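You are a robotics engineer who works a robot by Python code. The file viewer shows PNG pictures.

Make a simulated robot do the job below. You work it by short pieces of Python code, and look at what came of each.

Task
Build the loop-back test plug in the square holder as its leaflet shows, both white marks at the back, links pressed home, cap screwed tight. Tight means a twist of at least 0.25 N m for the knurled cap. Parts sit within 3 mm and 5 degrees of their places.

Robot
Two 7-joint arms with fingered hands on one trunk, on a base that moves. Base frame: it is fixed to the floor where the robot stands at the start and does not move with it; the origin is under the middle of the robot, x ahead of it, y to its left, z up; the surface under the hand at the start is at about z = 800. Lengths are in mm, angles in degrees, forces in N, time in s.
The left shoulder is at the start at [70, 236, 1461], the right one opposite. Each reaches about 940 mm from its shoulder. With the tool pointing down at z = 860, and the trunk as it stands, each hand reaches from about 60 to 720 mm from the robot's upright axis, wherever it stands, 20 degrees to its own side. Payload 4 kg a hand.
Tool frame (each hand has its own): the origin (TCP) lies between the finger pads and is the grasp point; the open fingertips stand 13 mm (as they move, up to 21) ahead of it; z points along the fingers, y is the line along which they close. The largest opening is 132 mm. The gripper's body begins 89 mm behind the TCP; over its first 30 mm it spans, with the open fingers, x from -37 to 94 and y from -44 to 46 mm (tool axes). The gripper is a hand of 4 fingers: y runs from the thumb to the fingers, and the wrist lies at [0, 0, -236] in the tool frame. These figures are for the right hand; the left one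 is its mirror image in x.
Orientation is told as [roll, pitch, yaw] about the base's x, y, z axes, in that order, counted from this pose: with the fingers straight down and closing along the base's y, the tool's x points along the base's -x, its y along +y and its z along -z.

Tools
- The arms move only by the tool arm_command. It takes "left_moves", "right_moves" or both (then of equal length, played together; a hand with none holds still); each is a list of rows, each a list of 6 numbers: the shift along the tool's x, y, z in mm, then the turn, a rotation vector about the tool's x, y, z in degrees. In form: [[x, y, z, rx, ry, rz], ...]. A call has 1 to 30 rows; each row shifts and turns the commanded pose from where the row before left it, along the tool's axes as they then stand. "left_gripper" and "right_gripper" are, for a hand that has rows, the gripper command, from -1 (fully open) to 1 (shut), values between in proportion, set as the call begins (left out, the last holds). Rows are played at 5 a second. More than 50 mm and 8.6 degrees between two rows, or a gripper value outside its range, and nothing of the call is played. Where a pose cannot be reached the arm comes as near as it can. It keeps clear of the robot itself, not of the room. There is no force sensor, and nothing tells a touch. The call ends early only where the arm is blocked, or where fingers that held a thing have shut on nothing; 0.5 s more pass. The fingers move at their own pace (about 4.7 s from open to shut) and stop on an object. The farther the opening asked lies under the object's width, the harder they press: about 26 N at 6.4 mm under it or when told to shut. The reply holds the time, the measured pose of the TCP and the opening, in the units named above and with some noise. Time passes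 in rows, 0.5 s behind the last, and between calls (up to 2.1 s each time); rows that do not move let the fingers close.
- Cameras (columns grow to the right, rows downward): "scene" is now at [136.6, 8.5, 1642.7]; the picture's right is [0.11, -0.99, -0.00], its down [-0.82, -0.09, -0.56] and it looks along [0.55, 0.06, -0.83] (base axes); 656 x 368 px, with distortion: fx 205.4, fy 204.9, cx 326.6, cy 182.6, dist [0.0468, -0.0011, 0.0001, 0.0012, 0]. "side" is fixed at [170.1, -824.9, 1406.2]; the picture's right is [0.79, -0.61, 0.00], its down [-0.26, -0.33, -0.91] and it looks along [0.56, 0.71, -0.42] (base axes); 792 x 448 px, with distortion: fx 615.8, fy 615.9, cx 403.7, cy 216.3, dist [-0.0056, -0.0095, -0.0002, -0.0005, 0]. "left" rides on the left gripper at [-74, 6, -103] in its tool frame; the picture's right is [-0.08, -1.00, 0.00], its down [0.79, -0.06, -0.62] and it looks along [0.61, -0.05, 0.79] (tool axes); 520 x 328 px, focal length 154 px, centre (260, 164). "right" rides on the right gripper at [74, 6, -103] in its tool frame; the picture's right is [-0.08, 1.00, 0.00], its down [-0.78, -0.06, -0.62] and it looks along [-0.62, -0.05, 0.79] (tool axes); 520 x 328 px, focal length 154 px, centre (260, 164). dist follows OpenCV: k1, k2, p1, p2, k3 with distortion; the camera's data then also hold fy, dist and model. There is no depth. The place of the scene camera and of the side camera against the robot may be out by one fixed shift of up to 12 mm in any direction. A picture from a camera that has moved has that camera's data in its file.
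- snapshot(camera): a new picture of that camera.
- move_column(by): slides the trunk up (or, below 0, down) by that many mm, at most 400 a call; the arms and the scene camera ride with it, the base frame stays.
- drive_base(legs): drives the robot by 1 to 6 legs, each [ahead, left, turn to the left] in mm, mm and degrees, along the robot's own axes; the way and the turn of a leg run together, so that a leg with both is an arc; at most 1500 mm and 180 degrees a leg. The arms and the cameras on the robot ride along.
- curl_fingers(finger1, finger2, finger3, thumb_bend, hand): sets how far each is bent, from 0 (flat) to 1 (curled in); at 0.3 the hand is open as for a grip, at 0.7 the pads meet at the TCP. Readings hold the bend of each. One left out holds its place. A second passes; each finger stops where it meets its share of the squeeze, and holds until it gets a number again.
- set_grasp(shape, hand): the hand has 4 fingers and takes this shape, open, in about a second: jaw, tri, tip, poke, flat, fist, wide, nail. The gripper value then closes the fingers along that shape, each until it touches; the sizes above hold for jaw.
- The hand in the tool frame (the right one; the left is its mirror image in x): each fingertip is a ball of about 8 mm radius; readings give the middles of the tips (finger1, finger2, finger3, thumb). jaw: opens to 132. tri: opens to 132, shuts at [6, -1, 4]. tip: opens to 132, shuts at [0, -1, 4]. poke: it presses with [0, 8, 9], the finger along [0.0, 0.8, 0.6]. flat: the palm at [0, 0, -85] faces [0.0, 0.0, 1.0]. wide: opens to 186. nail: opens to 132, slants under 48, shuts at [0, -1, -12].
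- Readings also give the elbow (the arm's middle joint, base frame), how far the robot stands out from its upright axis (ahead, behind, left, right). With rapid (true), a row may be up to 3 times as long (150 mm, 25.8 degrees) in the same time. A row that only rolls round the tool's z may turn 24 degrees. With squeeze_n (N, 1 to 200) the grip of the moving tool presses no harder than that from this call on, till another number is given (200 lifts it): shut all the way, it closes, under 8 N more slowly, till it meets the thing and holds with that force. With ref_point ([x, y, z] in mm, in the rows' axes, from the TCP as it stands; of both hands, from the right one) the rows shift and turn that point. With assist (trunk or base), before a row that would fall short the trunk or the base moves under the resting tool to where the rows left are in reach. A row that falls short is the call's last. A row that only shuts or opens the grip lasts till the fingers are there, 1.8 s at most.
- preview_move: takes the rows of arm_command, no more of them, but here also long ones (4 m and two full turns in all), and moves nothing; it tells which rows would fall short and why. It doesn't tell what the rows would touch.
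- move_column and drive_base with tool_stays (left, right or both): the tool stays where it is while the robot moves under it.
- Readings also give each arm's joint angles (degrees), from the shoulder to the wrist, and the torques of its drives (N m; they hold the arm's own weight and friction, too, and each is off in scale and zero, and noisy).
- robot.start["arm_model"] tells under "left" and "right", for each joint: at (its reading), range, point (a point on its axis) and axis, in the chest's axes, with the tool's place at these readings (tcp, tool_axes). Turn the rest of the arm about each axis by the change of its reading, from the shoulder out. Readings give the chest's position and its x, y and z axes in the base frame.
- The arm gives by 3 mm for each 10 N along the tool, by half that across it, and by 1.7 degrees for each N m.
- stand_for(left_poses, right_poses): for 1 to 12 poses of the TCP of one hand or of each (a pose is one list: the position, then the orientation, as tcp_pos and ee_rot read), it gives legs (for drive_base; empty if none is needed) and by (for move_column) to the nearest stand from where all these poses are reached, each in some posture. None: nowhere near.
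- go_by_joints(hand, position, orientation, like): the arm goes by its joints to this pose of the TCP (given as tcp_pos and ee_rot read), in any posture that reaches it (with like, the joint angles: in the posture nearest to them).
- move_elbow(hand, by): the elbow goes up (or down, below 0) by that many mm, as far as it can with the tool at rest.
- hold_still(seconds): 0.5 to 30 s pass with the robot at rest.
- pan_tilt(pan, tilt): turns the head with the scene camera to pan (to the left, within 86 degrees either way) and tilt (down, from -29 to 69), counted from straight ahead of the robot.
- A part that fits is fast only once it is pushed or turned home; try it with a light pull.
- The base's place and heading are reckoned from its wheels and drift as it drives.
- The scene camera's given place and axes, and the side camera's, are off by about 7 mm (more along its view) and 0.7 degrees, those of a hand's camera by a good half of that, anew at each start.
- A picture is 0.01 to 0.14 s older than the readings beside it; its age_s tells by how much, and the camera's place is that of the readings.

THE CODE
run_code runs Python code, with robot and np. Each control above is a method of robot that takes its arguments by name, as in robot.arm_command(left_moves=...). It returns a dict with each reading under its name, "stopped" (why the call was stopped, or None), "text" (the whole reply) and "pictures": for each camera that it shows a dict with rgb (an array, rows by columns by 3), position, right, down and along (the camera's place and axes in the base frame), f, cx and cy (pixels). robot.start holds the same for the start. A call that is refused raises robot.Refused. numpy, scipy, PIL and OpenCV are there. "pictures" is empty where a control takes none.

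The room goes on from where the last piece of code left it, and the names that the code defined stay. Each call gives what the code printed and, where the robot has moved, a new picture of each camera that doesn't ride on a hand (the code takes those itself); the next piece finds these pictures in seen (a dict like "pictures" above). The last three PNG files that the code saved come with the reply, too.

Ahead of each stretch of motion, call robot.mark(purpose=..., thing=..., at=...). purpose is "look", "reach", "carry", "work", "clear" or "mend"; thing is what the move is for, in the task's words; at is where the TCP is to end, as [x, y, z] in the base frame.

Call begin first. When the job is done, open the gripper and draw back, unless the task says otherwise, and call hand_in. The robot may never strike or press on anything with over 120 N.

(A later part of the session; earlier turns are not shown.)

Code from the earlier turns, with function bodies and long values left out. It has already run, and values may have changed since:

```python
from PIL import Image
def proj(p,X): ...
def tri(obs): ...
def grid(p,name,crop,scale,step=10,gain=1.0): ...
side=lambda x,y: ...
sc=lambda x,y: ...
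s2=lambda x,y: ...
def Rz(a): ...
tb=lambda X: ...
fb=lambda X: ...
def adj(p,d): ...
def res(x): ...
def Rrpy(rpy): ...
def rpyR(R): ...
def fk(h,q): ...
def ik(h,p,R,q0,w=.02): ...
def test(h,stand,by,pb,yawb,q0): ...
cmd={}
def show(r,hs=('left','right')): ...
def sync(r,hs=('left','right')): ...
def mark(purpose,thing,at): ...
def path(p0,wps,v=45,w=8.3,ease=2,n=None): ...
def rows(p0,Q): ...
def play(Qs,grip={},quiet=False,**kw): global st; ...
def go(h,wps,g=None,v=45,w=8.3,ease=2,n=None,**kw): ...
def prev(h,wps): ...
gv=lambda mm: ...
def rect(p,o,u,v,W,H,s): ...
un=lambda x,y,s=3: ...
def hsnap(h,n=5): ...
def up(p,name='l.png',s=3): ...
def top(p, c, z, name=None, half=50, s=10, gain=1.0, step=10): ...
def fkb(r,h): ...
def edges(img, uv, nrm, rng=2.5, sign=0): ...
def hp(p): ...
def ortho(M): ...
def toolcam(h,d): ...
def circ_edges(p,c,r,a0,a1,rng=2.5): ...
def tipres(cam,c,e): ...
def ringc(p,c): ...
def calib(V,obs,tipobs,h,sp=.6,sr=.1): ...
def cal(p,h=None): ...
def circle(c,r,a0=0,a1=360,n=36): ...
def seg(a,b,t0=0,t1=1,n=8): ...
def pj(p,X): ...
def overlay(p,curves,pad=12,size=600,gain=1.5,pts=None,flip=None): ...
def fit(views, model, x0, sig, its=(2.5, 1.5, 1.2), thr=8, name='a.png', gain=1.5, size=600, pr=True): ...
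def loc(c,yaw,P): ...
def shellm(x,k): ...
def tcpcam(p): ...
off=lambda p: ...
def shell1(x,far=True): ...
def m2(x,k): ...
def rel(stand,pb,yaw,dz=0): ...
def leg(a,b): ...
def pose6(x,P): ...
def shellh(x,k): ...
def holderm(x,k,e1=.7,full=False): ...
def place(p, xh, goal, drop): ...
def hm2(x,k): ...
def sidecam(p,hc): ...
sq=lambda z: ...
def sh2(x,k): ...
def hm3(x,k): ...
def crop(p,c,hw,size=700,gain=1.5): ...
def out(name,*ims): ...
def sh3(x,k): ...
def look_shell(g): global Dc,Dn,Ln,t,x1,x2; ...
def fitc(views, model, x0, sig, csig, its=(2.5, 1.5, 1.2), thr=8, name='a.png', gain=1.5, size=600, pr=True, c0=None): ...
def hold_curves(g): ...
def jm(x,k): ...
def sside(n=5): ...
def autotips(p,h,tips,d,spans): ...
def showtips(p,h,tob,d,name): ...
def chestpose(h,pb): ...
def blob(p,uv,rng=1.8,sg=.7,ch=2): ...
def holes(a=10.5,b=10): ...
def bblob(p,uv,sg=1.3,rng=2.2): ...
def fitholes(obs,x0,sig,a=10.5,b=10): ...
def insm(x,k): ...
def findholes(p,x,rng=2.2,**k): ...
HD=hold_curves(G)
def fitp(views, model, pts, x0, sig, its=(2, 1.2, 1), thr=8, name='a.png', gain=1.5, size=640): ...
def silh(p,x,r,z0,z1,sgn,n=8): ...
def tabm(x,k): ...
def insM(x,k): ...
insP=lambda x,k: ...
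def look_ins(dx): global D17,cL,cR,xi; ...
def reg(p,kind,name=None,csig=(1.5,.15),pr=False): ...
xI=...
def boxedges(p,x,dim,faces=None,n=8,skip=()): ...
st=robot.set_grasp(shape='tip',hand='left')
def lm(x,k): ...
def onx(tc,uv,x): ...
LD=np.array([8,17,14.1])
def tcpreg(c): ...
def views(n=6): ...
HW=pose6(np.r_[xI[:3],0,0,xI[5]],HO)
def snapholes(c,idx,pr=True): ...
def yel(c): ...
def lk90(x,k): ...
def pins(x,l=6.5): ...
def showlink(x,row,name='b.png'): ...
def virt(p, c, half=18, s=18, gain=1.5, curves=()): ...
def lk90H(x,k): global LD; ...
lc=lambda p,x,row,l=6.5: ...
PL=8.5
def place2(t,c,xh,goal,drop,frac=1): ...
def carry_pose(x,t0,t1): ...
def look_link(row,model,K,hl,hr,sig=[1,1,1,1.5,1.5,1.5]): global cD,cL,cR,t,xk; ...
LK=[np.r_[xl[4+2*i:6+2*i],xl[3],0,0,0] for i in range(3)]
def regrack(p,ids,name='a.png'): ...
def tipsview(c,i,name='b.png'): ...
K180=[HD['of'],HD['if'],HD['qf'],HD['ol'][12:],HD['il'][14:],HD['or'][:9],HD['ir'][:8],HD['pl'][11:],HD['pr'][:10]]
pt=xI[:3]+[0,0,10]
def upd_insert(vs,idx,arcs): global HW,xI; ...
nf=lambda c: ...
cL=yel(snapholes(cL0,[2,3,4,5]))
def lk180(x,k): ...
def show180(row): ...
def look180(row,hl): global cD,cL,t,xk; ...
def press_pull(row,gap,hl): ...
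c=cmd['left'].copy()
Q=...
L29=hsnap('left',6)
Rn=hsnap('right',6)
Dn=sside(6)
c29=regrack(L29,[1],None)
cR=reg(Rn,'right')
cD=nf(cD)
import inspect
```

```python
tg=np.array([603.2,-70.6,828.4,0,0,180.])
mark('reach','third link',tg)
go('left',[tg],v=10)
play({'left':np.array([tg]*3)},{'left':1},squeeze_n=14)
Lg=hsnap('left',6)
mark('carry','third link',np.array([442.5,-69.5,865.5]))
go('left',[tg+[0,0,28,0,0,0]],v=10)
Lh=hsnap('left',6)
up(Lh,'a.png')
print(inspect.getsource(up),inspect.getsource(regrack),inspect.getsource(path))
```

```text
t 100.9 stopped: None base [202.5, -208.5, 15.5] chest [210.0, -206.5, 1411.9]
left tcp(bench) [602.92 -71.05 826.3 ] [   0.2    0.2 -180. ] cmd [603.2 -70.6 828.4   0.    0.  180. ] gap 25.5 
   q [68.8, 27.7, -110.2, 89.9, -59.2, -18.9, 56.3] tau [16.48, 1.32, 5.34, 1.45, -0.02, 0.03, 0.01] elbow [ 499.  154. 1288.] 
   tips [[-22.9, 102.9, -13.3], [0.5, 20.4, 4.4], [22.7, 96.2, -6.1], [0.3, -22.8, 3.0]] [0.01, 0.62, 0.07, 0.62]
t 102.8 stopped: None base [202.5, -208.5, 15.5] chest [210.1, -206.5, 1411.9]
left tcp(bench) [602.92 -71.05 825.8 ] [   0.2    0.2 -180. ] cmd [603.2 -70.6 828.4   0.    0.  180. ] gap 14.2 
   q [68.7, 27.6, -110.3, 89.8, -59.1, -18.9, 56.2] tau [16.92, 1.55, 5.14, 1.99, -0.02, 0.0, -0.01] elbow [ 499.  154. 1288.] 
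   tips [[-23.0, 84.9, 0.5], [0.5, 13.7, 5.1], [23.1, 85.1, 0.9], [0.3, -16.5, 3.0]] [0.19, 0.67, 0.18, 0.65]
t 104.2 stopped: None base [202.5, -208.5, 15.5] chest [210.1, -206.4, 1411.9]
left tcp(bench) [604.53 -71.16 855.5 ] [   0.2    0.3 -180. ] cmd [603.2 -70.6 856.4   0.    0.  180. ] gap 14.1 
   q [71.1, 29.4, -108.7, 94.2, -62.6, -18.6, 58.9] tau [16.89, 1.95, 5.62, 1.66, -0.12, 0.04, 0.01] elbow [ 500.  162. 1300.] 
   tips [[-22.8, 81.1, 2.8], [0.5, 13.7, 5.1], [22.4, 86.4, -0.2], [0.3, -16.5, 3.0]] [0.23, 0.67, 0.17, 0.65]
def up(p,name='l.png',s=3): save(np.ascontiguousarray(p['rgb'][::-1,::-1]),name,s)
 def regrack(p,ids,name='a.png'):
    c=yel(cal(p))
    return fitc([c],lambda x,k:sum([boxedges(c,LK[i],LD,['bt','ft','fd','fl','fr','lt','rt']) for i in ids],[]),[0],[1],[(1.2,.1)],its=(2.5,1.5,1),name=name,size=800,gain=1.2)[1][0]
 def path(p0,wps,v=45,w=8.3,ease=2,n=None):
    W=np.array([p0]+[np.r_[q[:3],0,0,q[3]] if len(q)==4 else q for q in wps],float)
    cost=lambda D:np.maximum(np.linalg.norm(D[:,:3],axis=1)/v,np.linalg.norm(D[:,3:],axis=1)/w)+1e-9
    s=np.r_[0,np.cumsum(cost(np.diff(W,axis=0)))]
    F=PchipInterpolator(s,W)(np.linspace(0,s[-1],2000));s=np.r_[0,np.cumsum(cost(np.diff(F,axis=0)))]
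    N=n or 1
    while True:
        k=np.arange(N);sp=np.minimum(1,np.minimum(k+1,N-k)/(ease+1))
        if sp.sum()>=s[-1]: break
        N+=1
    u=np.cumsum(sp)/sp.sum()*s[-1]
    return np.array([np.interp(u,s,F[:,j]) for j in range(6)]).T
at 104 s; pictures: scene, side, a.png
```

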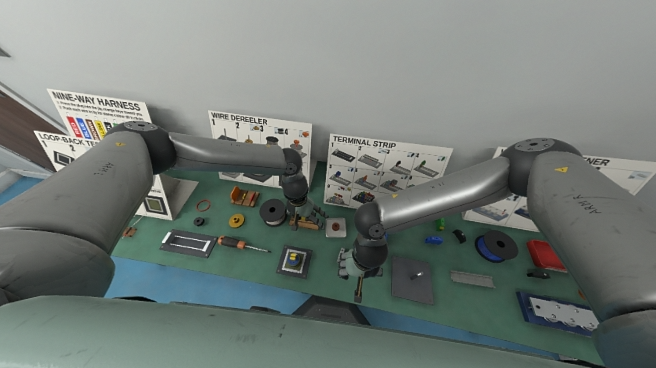

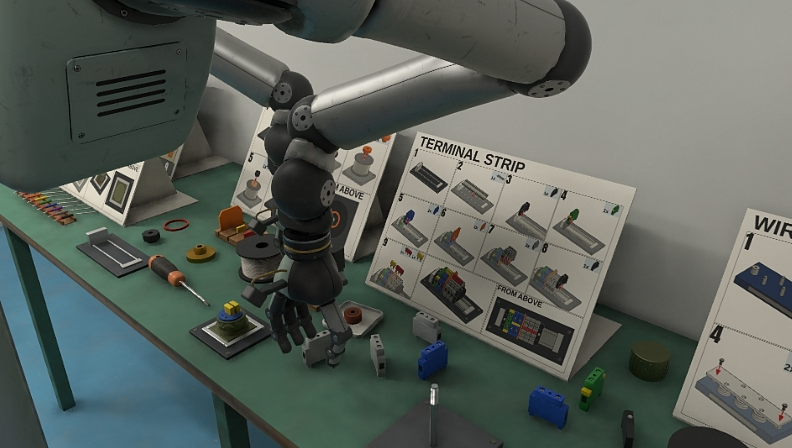

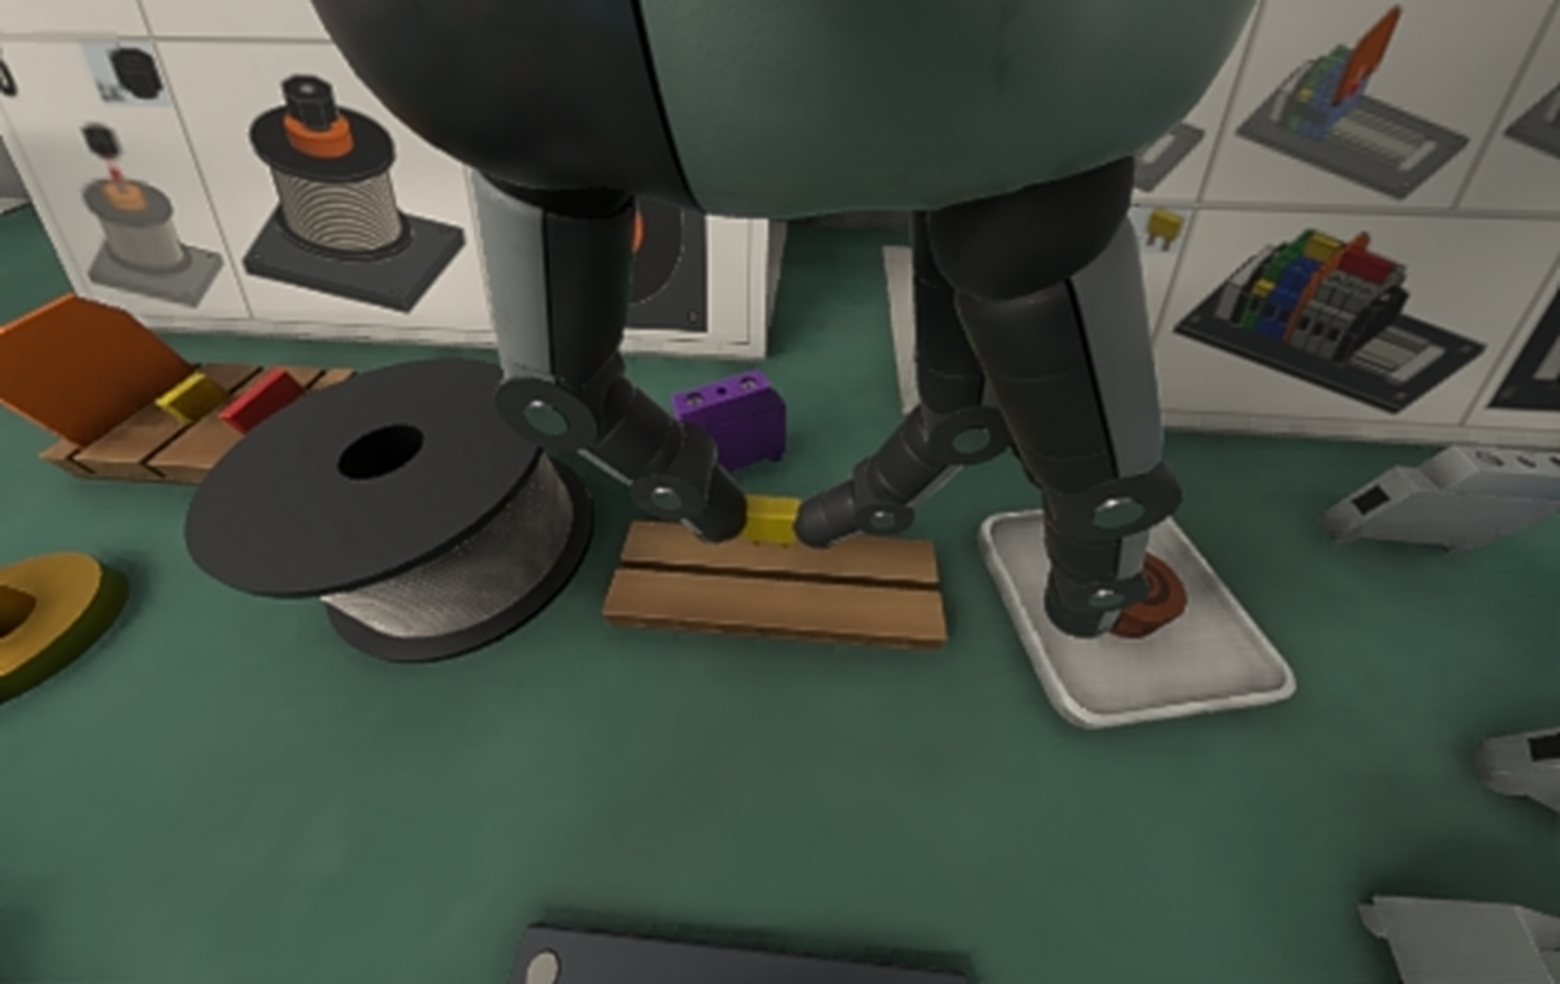

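```python
go('left',[(570,-70.3,882,180),(480,-69.6,890,180),(443,-69.5,885,180),(442,-69.5,876,180),(442.2,-69.5,865.5,180)],v=28)
Ln,Rn,Dn=views(8)
cL0=reg(Ln,K180)
idx=[4,5]
xI_old=xI.copy();HW_old=HW.copy()
upd_insert([cL0,nf(cR),nf(cD)],idx,[(95,265),(100,300),(100,300)])
print(xI,xI_old)
cD=snapholes(nf(cD),idx);cD['rgb']=Dn['rgb'];cD=yel(cD); cL=yel(snapholes(cL0,idx)); t=tcpreg(cL)
print(t)
xk=fit([cL,cD],lk180,np.r_[t[:3]+[0,.3,-.3],0,0,0],[1,1,.6,2,1.5,2],its=(2,1.5,1)); print(pins(xk,PL)-HW[4:6]); show180(2)
```

```text
t 106.6 stopped: None base [202.5, -208.4, 15.5] chest [210.4, -208.0, 1410.8]
left tcp(bench) [441.97 -68.9  863.4 ] [   0.1    0.2 -180. ] cmd [442.2 -69.5 865.5   0.    0.  180. ] gap 14.1 
   q [66.2, 36.4, -114.3, 121.1, -64.9, -36.1, 76.5] tau [13.05, 3.47, 4.22, 4.17, 0.07, 0.04, -0.05] elbow [ 467.  199. 1277.] 
   tips [[-22.8, 81.1, 2.8], [0.5, 13.7, 5.1], [22.4, 86.7, 0.3], [0.3, -16.5, 3.0]] [0.23, 0.67, 0.16, 0.65]
fit [452.97 -69.88 837.76   0.03   0.    -0.24] rms 0.80
[452.97 -69.88 837.76   0.03   0.    -0.24] [452.66 -70.21 837.96   0.01  -0.02  -0.38]
Traceback (most recent call last):
  File "code56", line 7, in snapholes
    s=least_squares(lambda d:(pj(adj(c,np.r_[d,0,0,0,0]),HW[idx][ok])-E).ravel(),[0,0]);c=adj(c,np.r_[s.x,0,0,0,0])
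  File "code56", line 7, in <lambda>
    s=least_squares(lambda d:(pj(adj(c,np.r_[d,0,0,0,0]),HW[idx][ok])-E).ravel(),[0,0]);c=adj(c,np.r_[s.x,0,0,0,0])
                              ~~^^^^^^^^^^^^^^^^^^^^^^^^^^^^^^^^^^^^^
  File "code14", line 6, in pj
    def pj(p,X): return proj(p,fb(X)).reshape(-1,2)
                        ~~~~^^^^^^^^^
  File "code4", line 14, in proj
    return cv2.projectPoints(Xc,np.zeros(3),np.zeros(3),K,D)[0].reshape(-1,2).squeeze()
           ^^^^^^^^^^^^^^^^^^^^^^^^^^^^^^^^^^^^^^^^^^^^^^^^^^^^^^^^^^^^
AttributeError: 'NoneType' object has no attribute 'reshape'
at 107 s; pictures: scene, side, c.png
```

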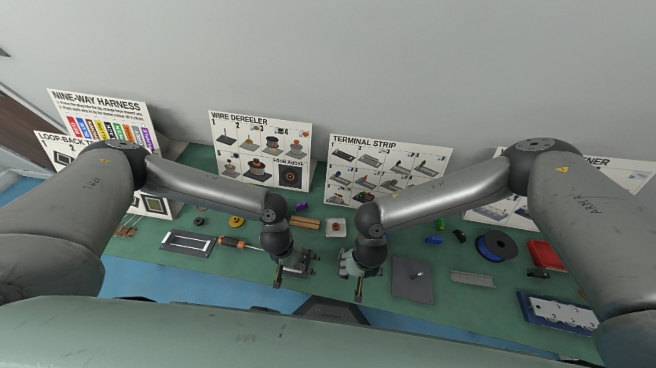

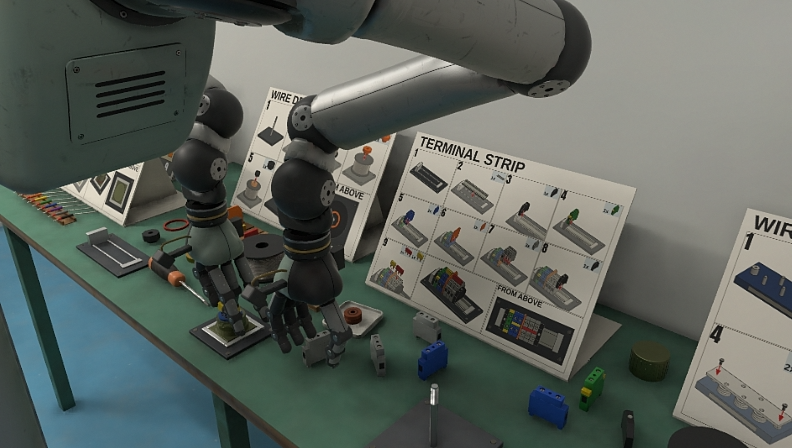

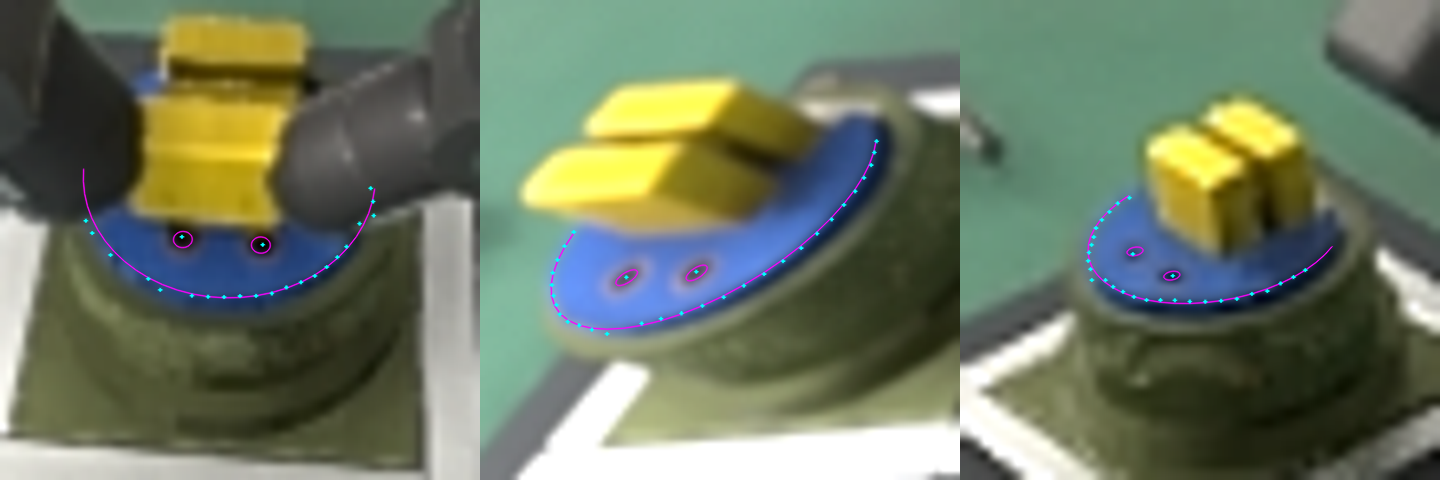

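```python
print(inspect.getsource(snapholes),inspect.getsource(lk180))
print(cD['rgb'] is Dn['rgb'])
if cD['rgb'] is not Dn['rgb']:
    cD=nf(cD);cD=dict(cD);cD['rgb']=Dn['rgb'];cD=yel(cD)
cL=yel(cL0); t=tcpreg(cL)
print(t)
xk=fit([cL,cD],lk180,np.r_[t[:3]+[0,.3,-.3],0,0,0],[1,1,.6,2,1.5,2],its=(2,1.5,1)); print(pins(xk,PL)-HW[4:6]); show180(2)
cRn=reg(Rn,'right')
Image.fromarray(virt(cRn,HW[4:6].mean(0)+[0,0,10],s=18,gain=1.4,curves=lc(cRn,xk,2,PL))).save('c.png')
```

```text
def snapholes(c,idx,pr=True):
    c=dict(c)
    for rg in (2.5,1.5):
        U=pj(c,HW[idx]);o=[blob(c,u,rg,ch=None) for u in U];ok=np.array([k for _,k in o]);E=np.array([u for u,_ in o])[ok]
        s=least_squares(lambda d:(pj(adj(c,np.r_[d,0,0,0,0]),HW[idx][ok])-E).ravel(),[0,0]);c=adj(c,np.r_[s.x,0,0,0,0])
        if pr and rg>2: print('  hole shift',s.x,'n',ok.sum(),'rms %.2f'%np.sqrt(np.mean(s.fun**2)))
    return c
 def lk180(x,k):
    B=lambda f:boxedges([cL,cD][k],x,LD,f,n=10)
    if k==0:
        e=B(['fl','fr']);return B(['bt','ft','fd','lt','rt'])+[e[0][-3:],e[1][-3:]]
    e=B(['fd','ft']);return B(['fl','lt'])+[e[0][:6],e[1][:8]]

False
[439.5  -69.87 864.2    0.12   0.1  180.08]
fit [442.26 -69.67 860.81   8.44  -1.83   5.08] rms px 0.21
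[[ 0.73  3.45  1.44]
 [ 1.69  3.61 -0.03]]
at 107 s; pictures: a.png, b.png, c.png
```

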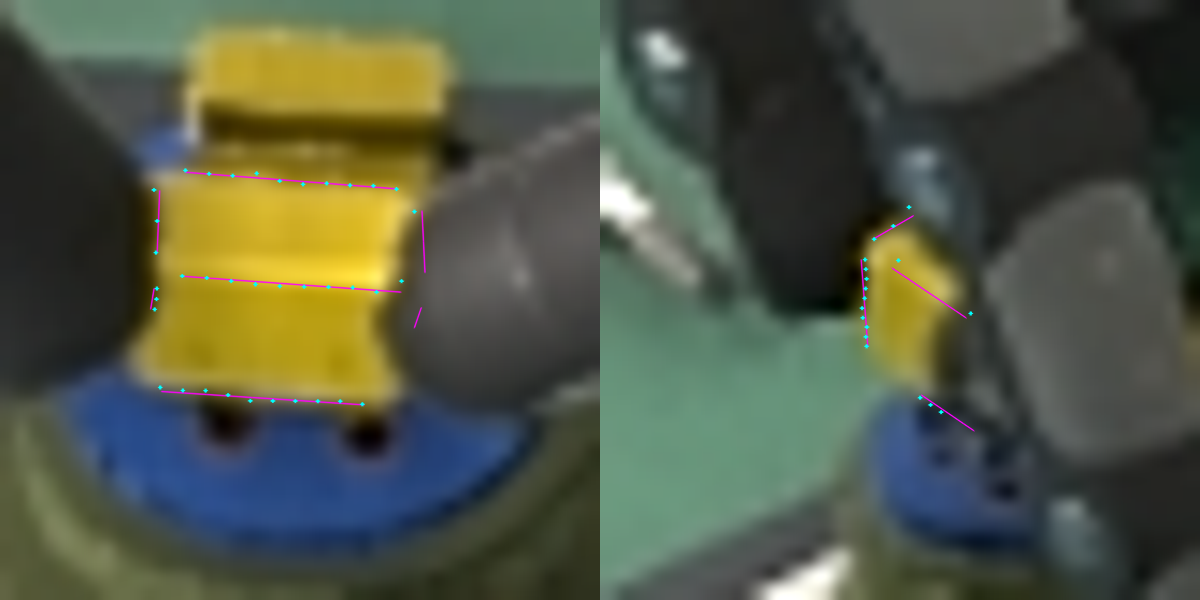

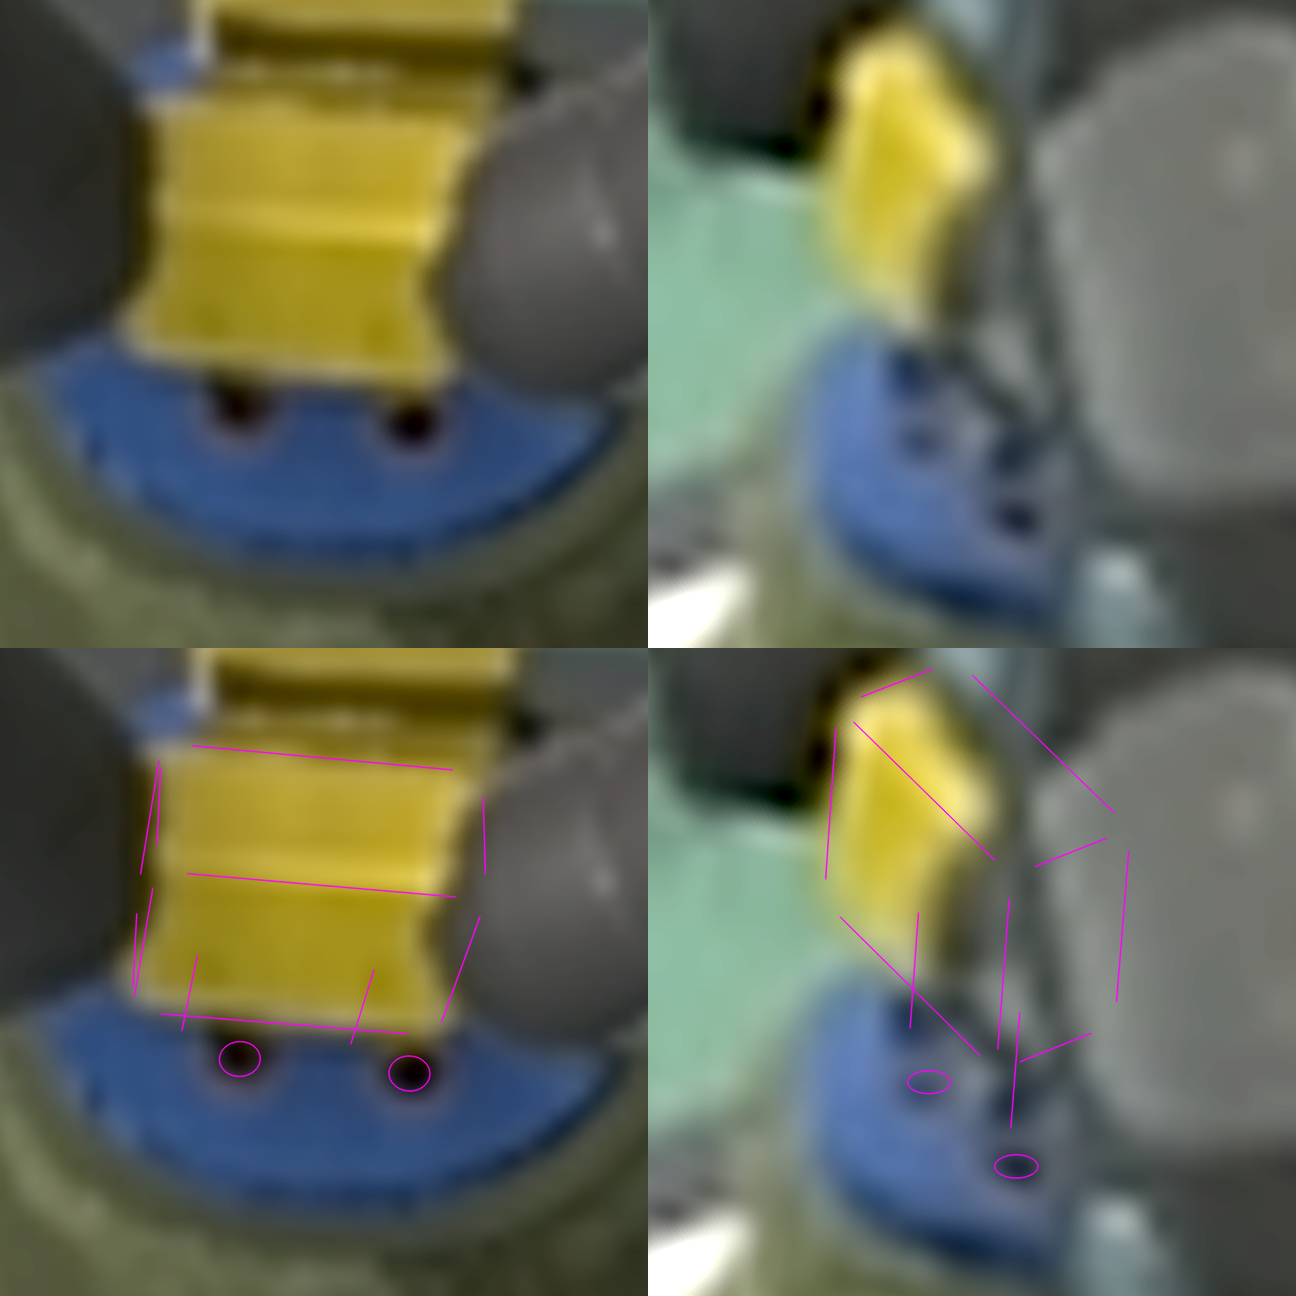

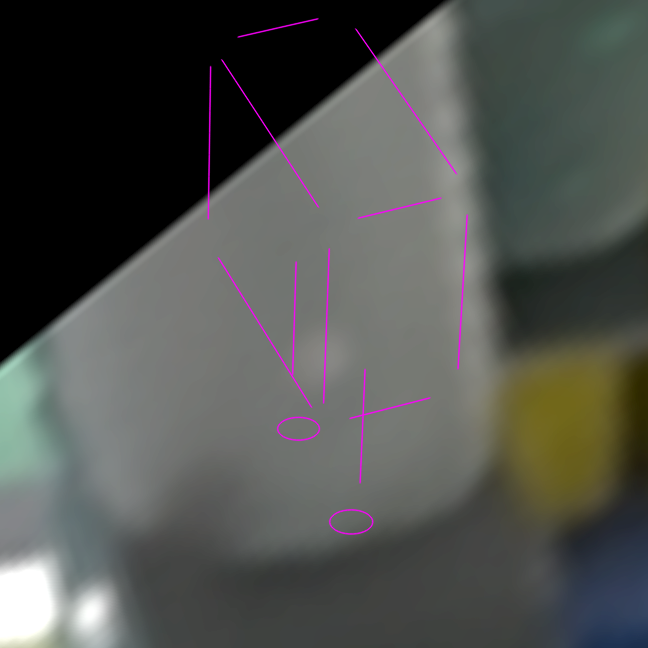

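```python
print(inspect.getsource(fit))
def lk180(x,k):
    B=lambda f:boxedges([cL,cD][k],x,LD,f,n=10)
    if k==0:
        e=B(['fl','fr']);return B(['ft','fd'])+[e[0][-3:],e[1][-2:]]
    e=B(['fd','ft','fl']);return B(['lt'])+[e[0][:3],e[1][:6],e[2][4:]]
xk=fit([cL,cD],lk180,np.r_[t[:3]+[.5,.3,-.3],0,0,0],[1.5,1,.6,.7,1,1],its=(1.5,1.2,1)); print(pins(xk,PL)-HW[4:6]); show180(2)
```

```text
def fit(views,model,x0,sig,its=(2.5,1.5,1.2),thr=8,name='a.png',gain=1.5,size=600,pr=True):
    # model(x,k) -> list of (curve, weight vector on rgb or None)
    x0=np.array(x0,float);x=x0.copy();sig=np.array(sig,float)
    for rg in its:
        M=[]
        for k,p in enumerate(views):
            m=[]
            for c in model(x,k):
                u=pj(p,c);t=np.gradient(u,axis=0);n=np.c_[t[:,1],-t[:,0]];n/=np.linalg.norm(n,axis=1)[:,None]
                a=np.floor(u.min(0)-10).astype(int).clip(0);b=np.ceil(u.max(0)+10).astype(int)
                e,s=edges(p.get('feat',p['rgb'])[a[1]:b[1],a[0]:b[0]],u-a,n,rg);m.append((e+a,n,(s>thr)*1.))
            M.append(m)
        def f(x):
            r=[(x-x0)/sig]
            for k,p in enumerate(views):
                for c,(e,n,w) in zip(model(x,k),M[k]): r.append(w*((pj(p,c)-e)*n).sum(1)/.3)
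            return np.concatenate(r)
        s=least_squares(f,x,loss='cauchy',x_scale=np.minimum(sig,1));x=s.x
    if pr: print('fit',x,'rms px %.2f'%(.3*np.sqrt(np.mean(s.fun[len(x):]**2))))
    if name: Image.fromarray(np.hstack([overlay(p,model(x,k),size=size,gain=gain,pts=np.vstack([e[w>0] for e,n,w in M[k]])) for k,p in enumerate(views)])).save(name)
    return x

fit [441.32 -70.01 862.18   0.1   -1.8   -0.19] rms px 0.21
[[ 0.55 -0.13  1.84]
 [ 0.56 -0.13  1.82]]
at 107 s; pictures: a.png, b.png
```

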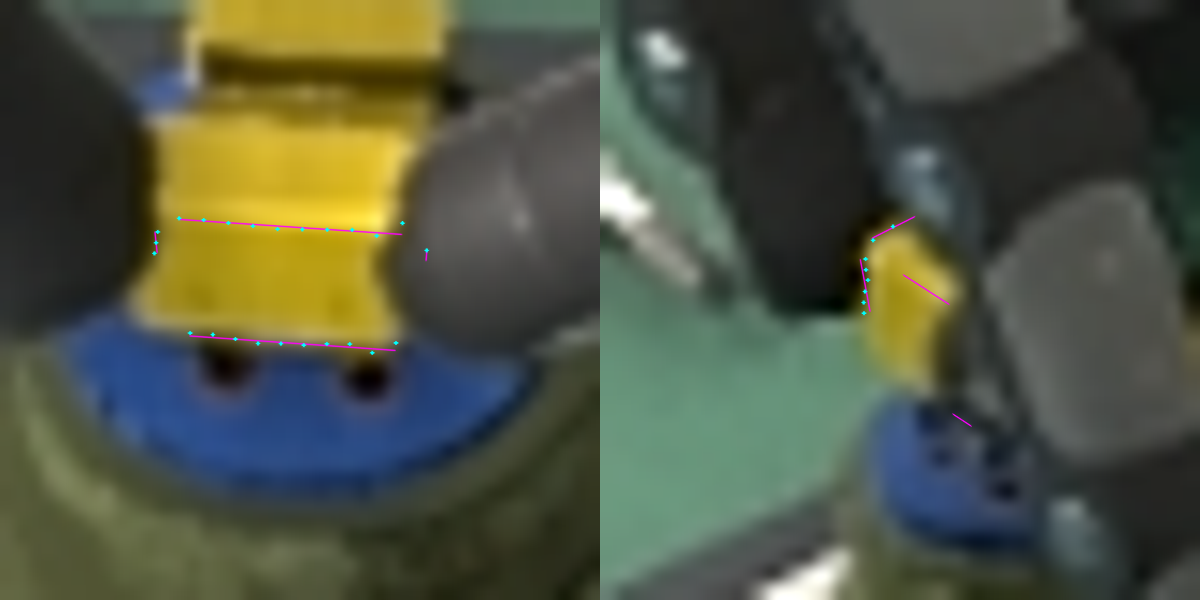

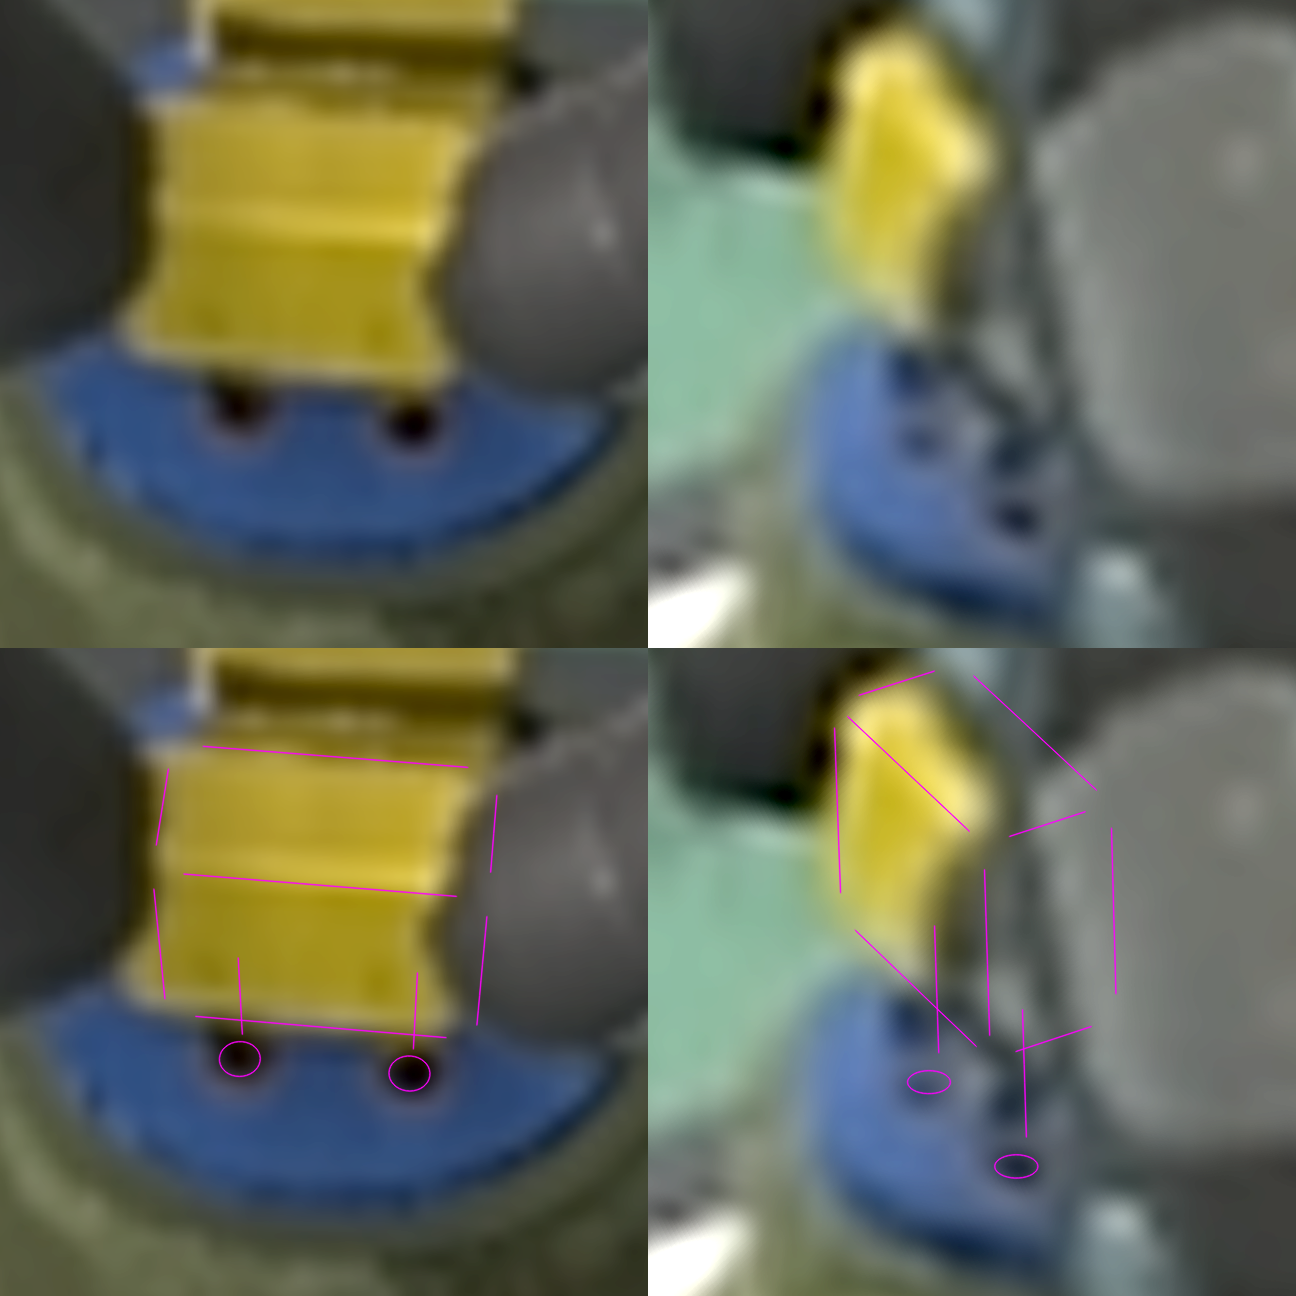

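```python
def lk180(x,k):
    B=lambda f:boxedges([cL,cD][k],x,LD,f,n=10)
    P=lambda a,b,n=5:pose6(x,np.linspace(a,b,n))
    a,b,c=LD[0]/2,LD[1]/2,LD[2]
    if k==0:
        return B(['ft','fd'])+[P((-a,b,-c+3.5),(-a,b,-c+1),4),P((-a,-b,-c+2),(-a,-b,-c+.5),3),P((a-2,b,0),(a-.5,b,0),3),P((a-1.5,-b,0),(a-.3,-b,0),3)]
    return B(['lt'])+[P((-a,b,-6),(-a,b,-c+1),6),P((-a,b-1,-c),(-a,b-8,-c),6),P((-a,b-2,0),(-a,b-11,0),6)]
xk=fit([cL,cD],lk180,np.r_[t[:3]+[.8,1.4,-.5],0,0,0],[1.5,1,.6,1,1,1],its=(1.2,1,1)); print(pins(xk,PL)-HW[4:6]); show180(2)
```

```text
fit [441.58 -68.74 861.78   2.53  -1.7   -0.05] rms px 0.26
[[0.76 2.09 1.68]
 [0.8  2.09 1.23]]
at 107 s; pictures: a.png, b.png
```

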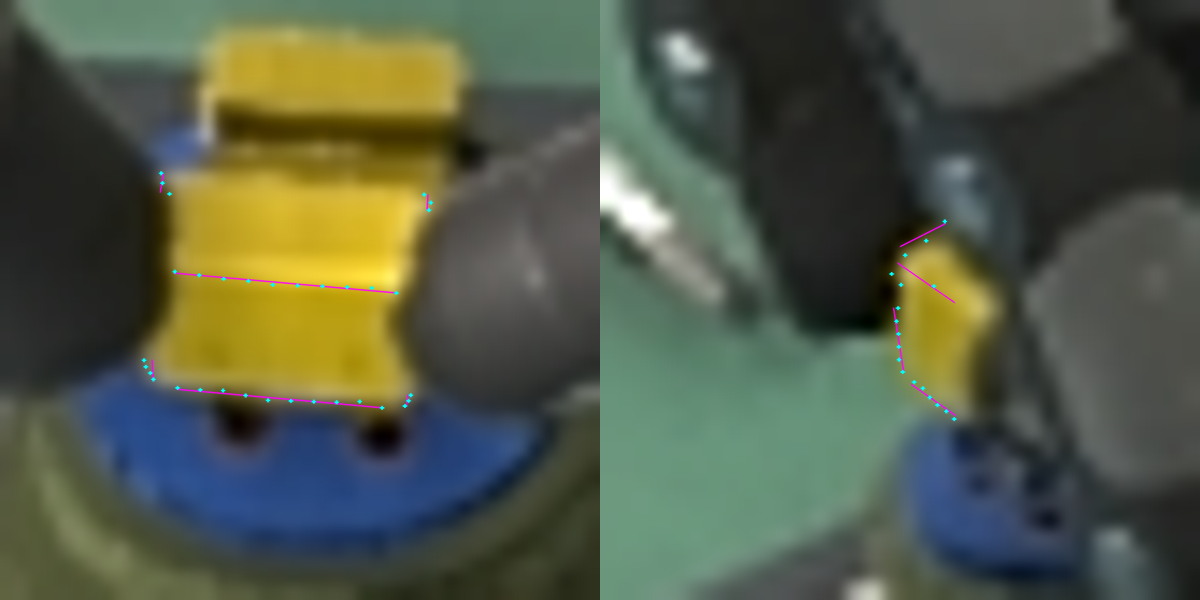

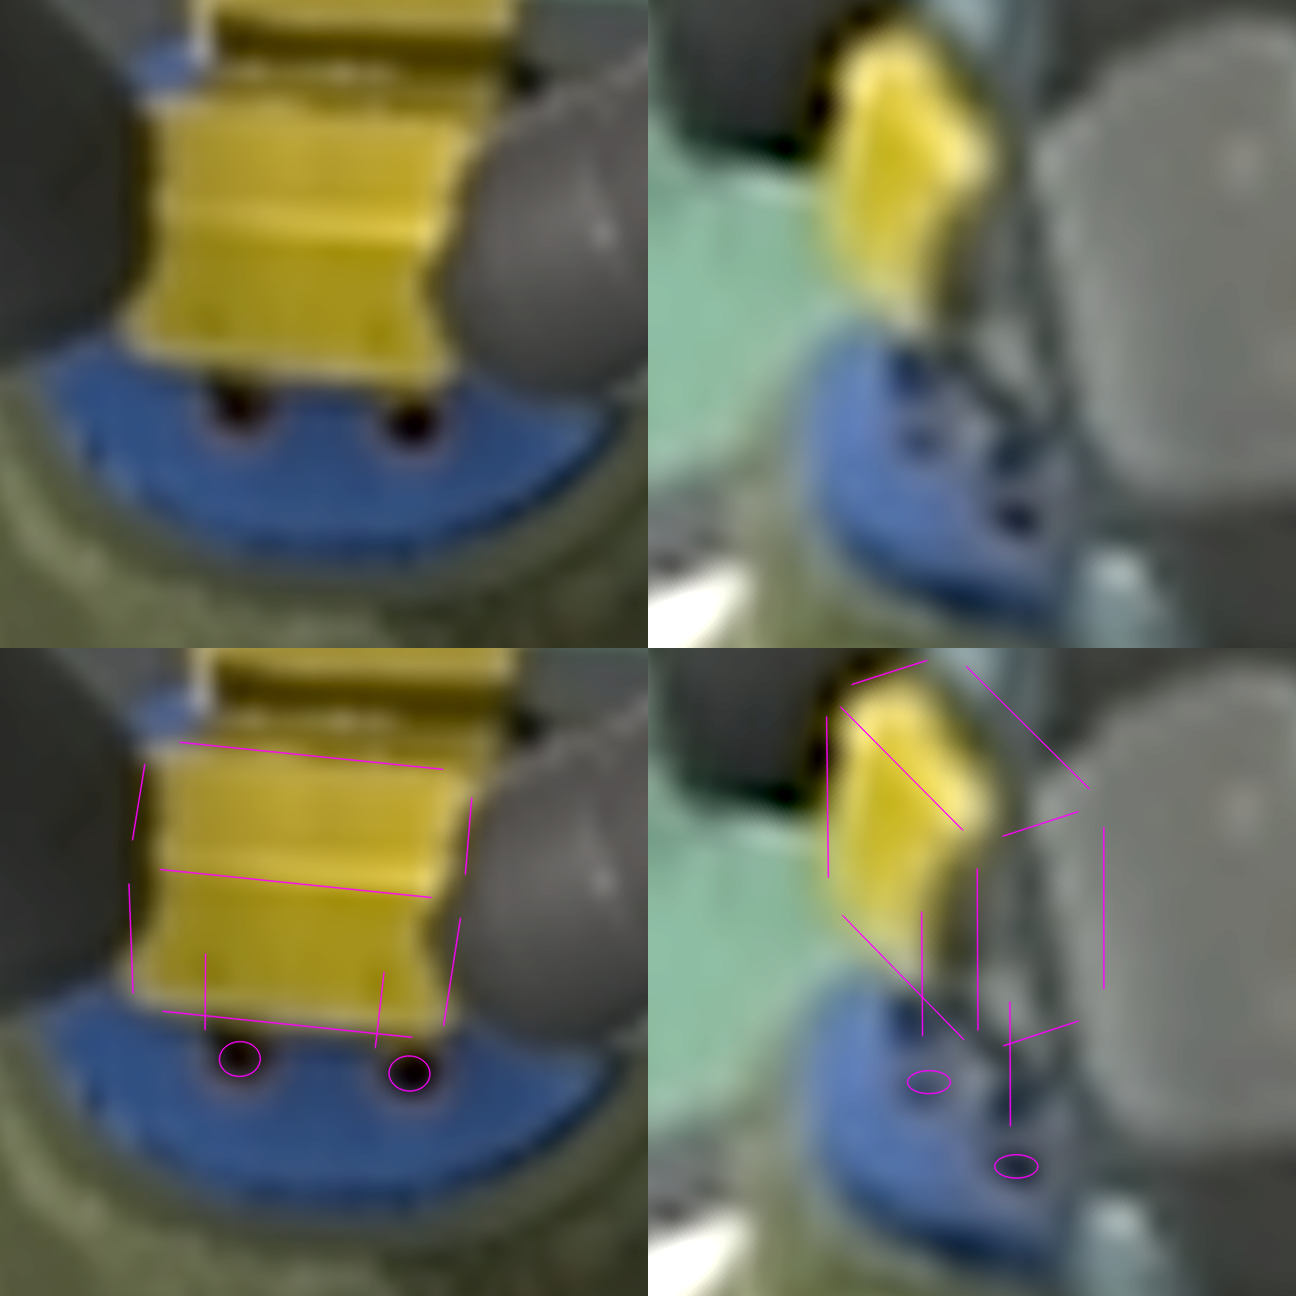

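```python
c=cmd['left']+[-.2,-1.8,-.5,0,0,0]
go('left',[c],v=5)
look180(2,[])
```

```text
t 107.4 stopped: None base [202.5, -208.5, 15.5] chest [210.5, -208.1, 1410.8]
left tcp(bench) [443.46 -71.73 863.  ] [   0.2    0.2 -180. ] cmd [442.  -71.3 865.    0.    0.  180. ] gap 14.1 
   q [66.1, 36.1, -114.2, 120.9, -64.9, -36.1, 76.7] tau [12.86, 3.68, 4.53, 3.96, -0.1, -0.02, -0.02] elbow [ 464.  198. 1278.] 
   tips [[-22.8, 81.1, 2.8], [0.5, 13.7, 5.1], [22.4, 86.7, 0.3], [0.3, -16.5, 3.0]] [0.23, 0.67, 0.16, 0.65]
tcp-cmd [-1.83 -0.5  -1.28  0.21  0.06  0.1 ]
carried [442.25 -70.68 861.3    2.44  -1.67  -0.04] 
 [[1.41 0.11 1.18]
 [1.46 0.12 0.76]]
fit [442.57 -70.7  860.81   2.99  -1.8    0.48] rms px 0.23
[[1.73 0.31 0.75]
 [1.87 0.33 0.23]] gap under link 8.95
at 107 s; pictures: scene, side, b.png
```

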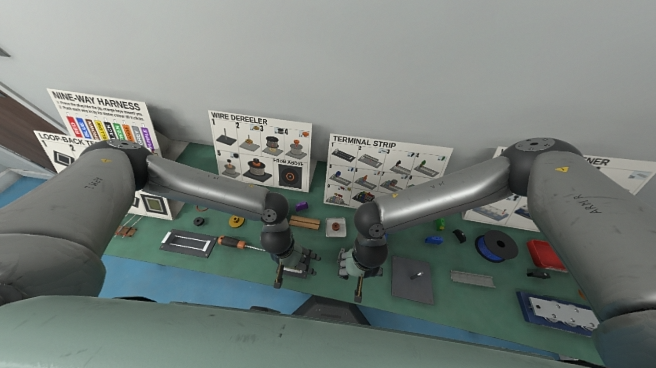

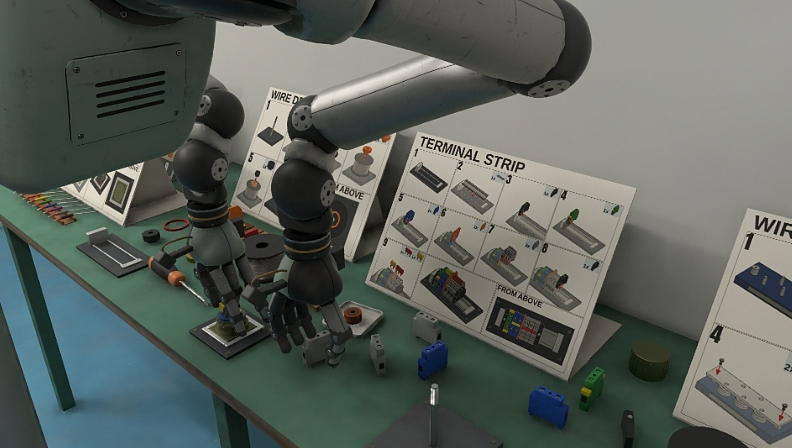

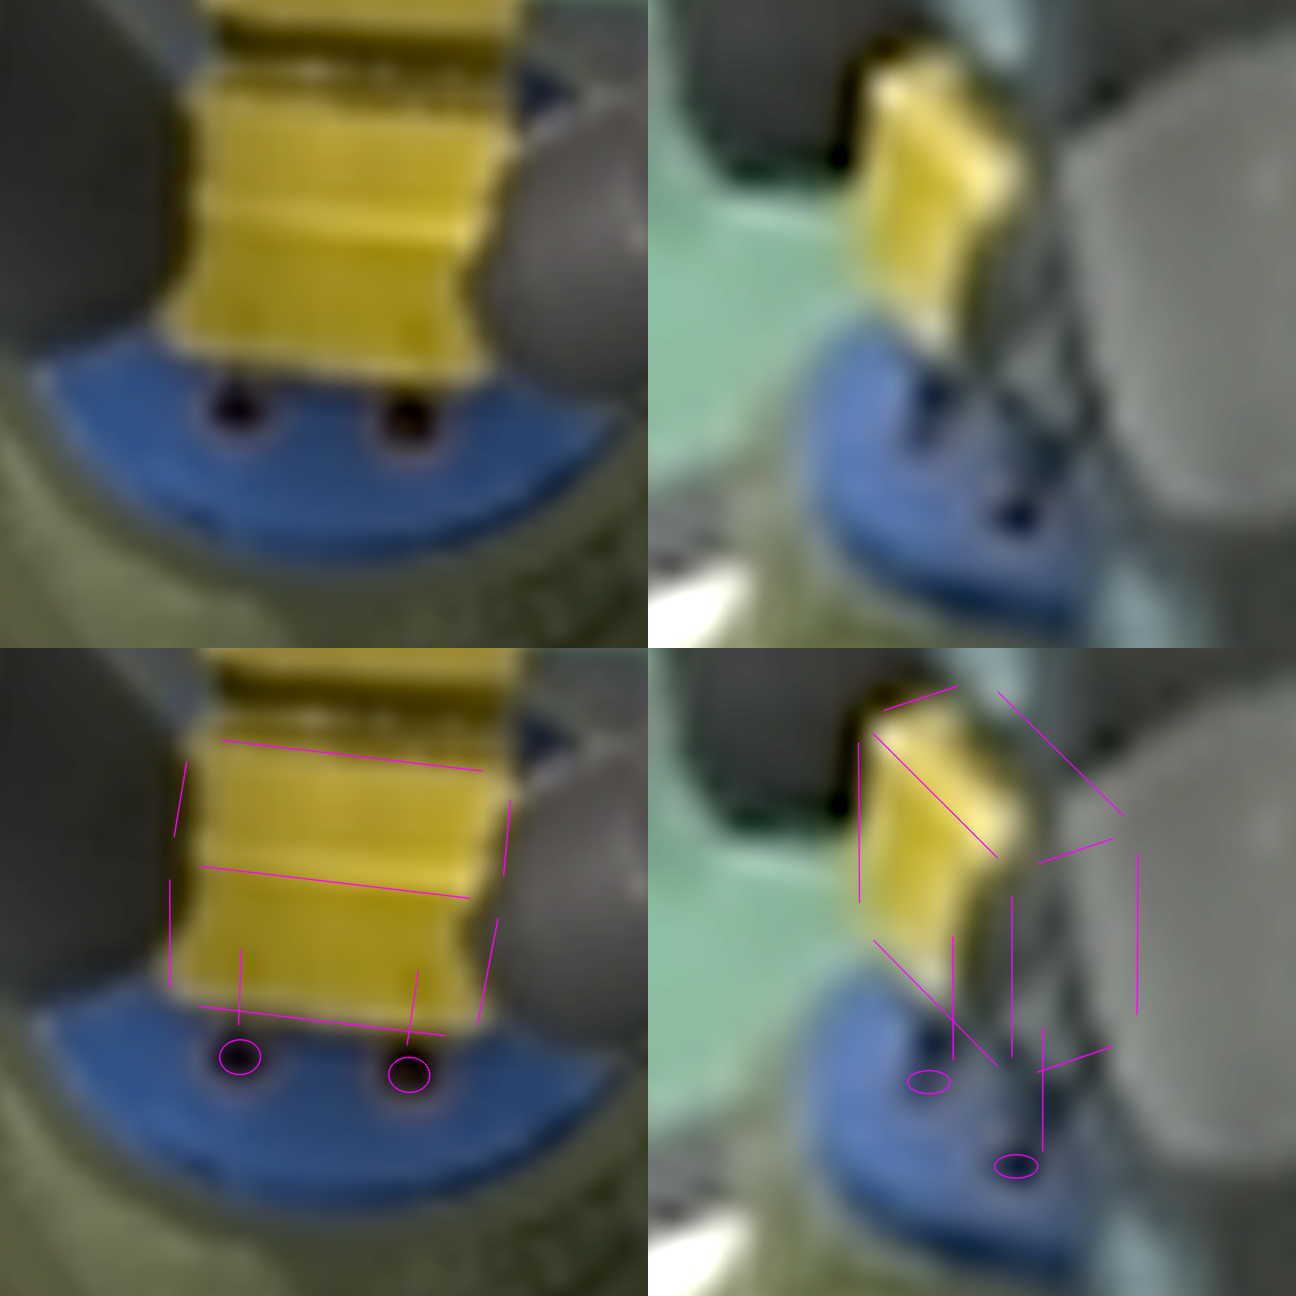

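```python
c=cmd['left']+[-1.1,0,0,0,0,0]
go('left',[c],v=5)
xk[3:]=[.8,-1,0]
look180(2,[])
```

```text
t 107.9 stopped: None base [202.5, -208.5, 15.5] chest [210.5, -208.0, 1410.8]
left tcp(bench) [441.04 -70.04 863.9 ] [   0.2    0.3 -180. ] cmd [440.9 -71.3 865.    0.    0.  180. ] gap 14.1 
   q [66.1, 36.2, -114.3, 121.2, -65.0, -36.2, 76.8] tau [12.28, 3.44, 4.19, 3.72, -0.08, -0.15, 0.03] elbow [ 467.  198. 1277.] 
   tips [[-22.8, 81.1, 2.8], [0.5, 13.7, 5.1], [22.4, 86.7, 0.3], [0.3, -16.5, 3.0]] [0.23, 0.67, 0.16, 0.65]
tcp-cmd [-1.84 -0.27 -0.71  0.08  0.16  0.15]
carried [441.47 -70.46 861.39   0.94  -1.1    0.05] 
 [[ 0.41 -0.26  1.12]
 [ 0.46 -0.25  0.95]]
fit [441.39 -70.45 861.51   3.03  -2.02   0.28] rms px 0.25
[[0.66 0.58 1.46]
 [0.77 0.59 0.93]] gap under link 9.65
at 108 s; pictures: scene, side, b.png
```

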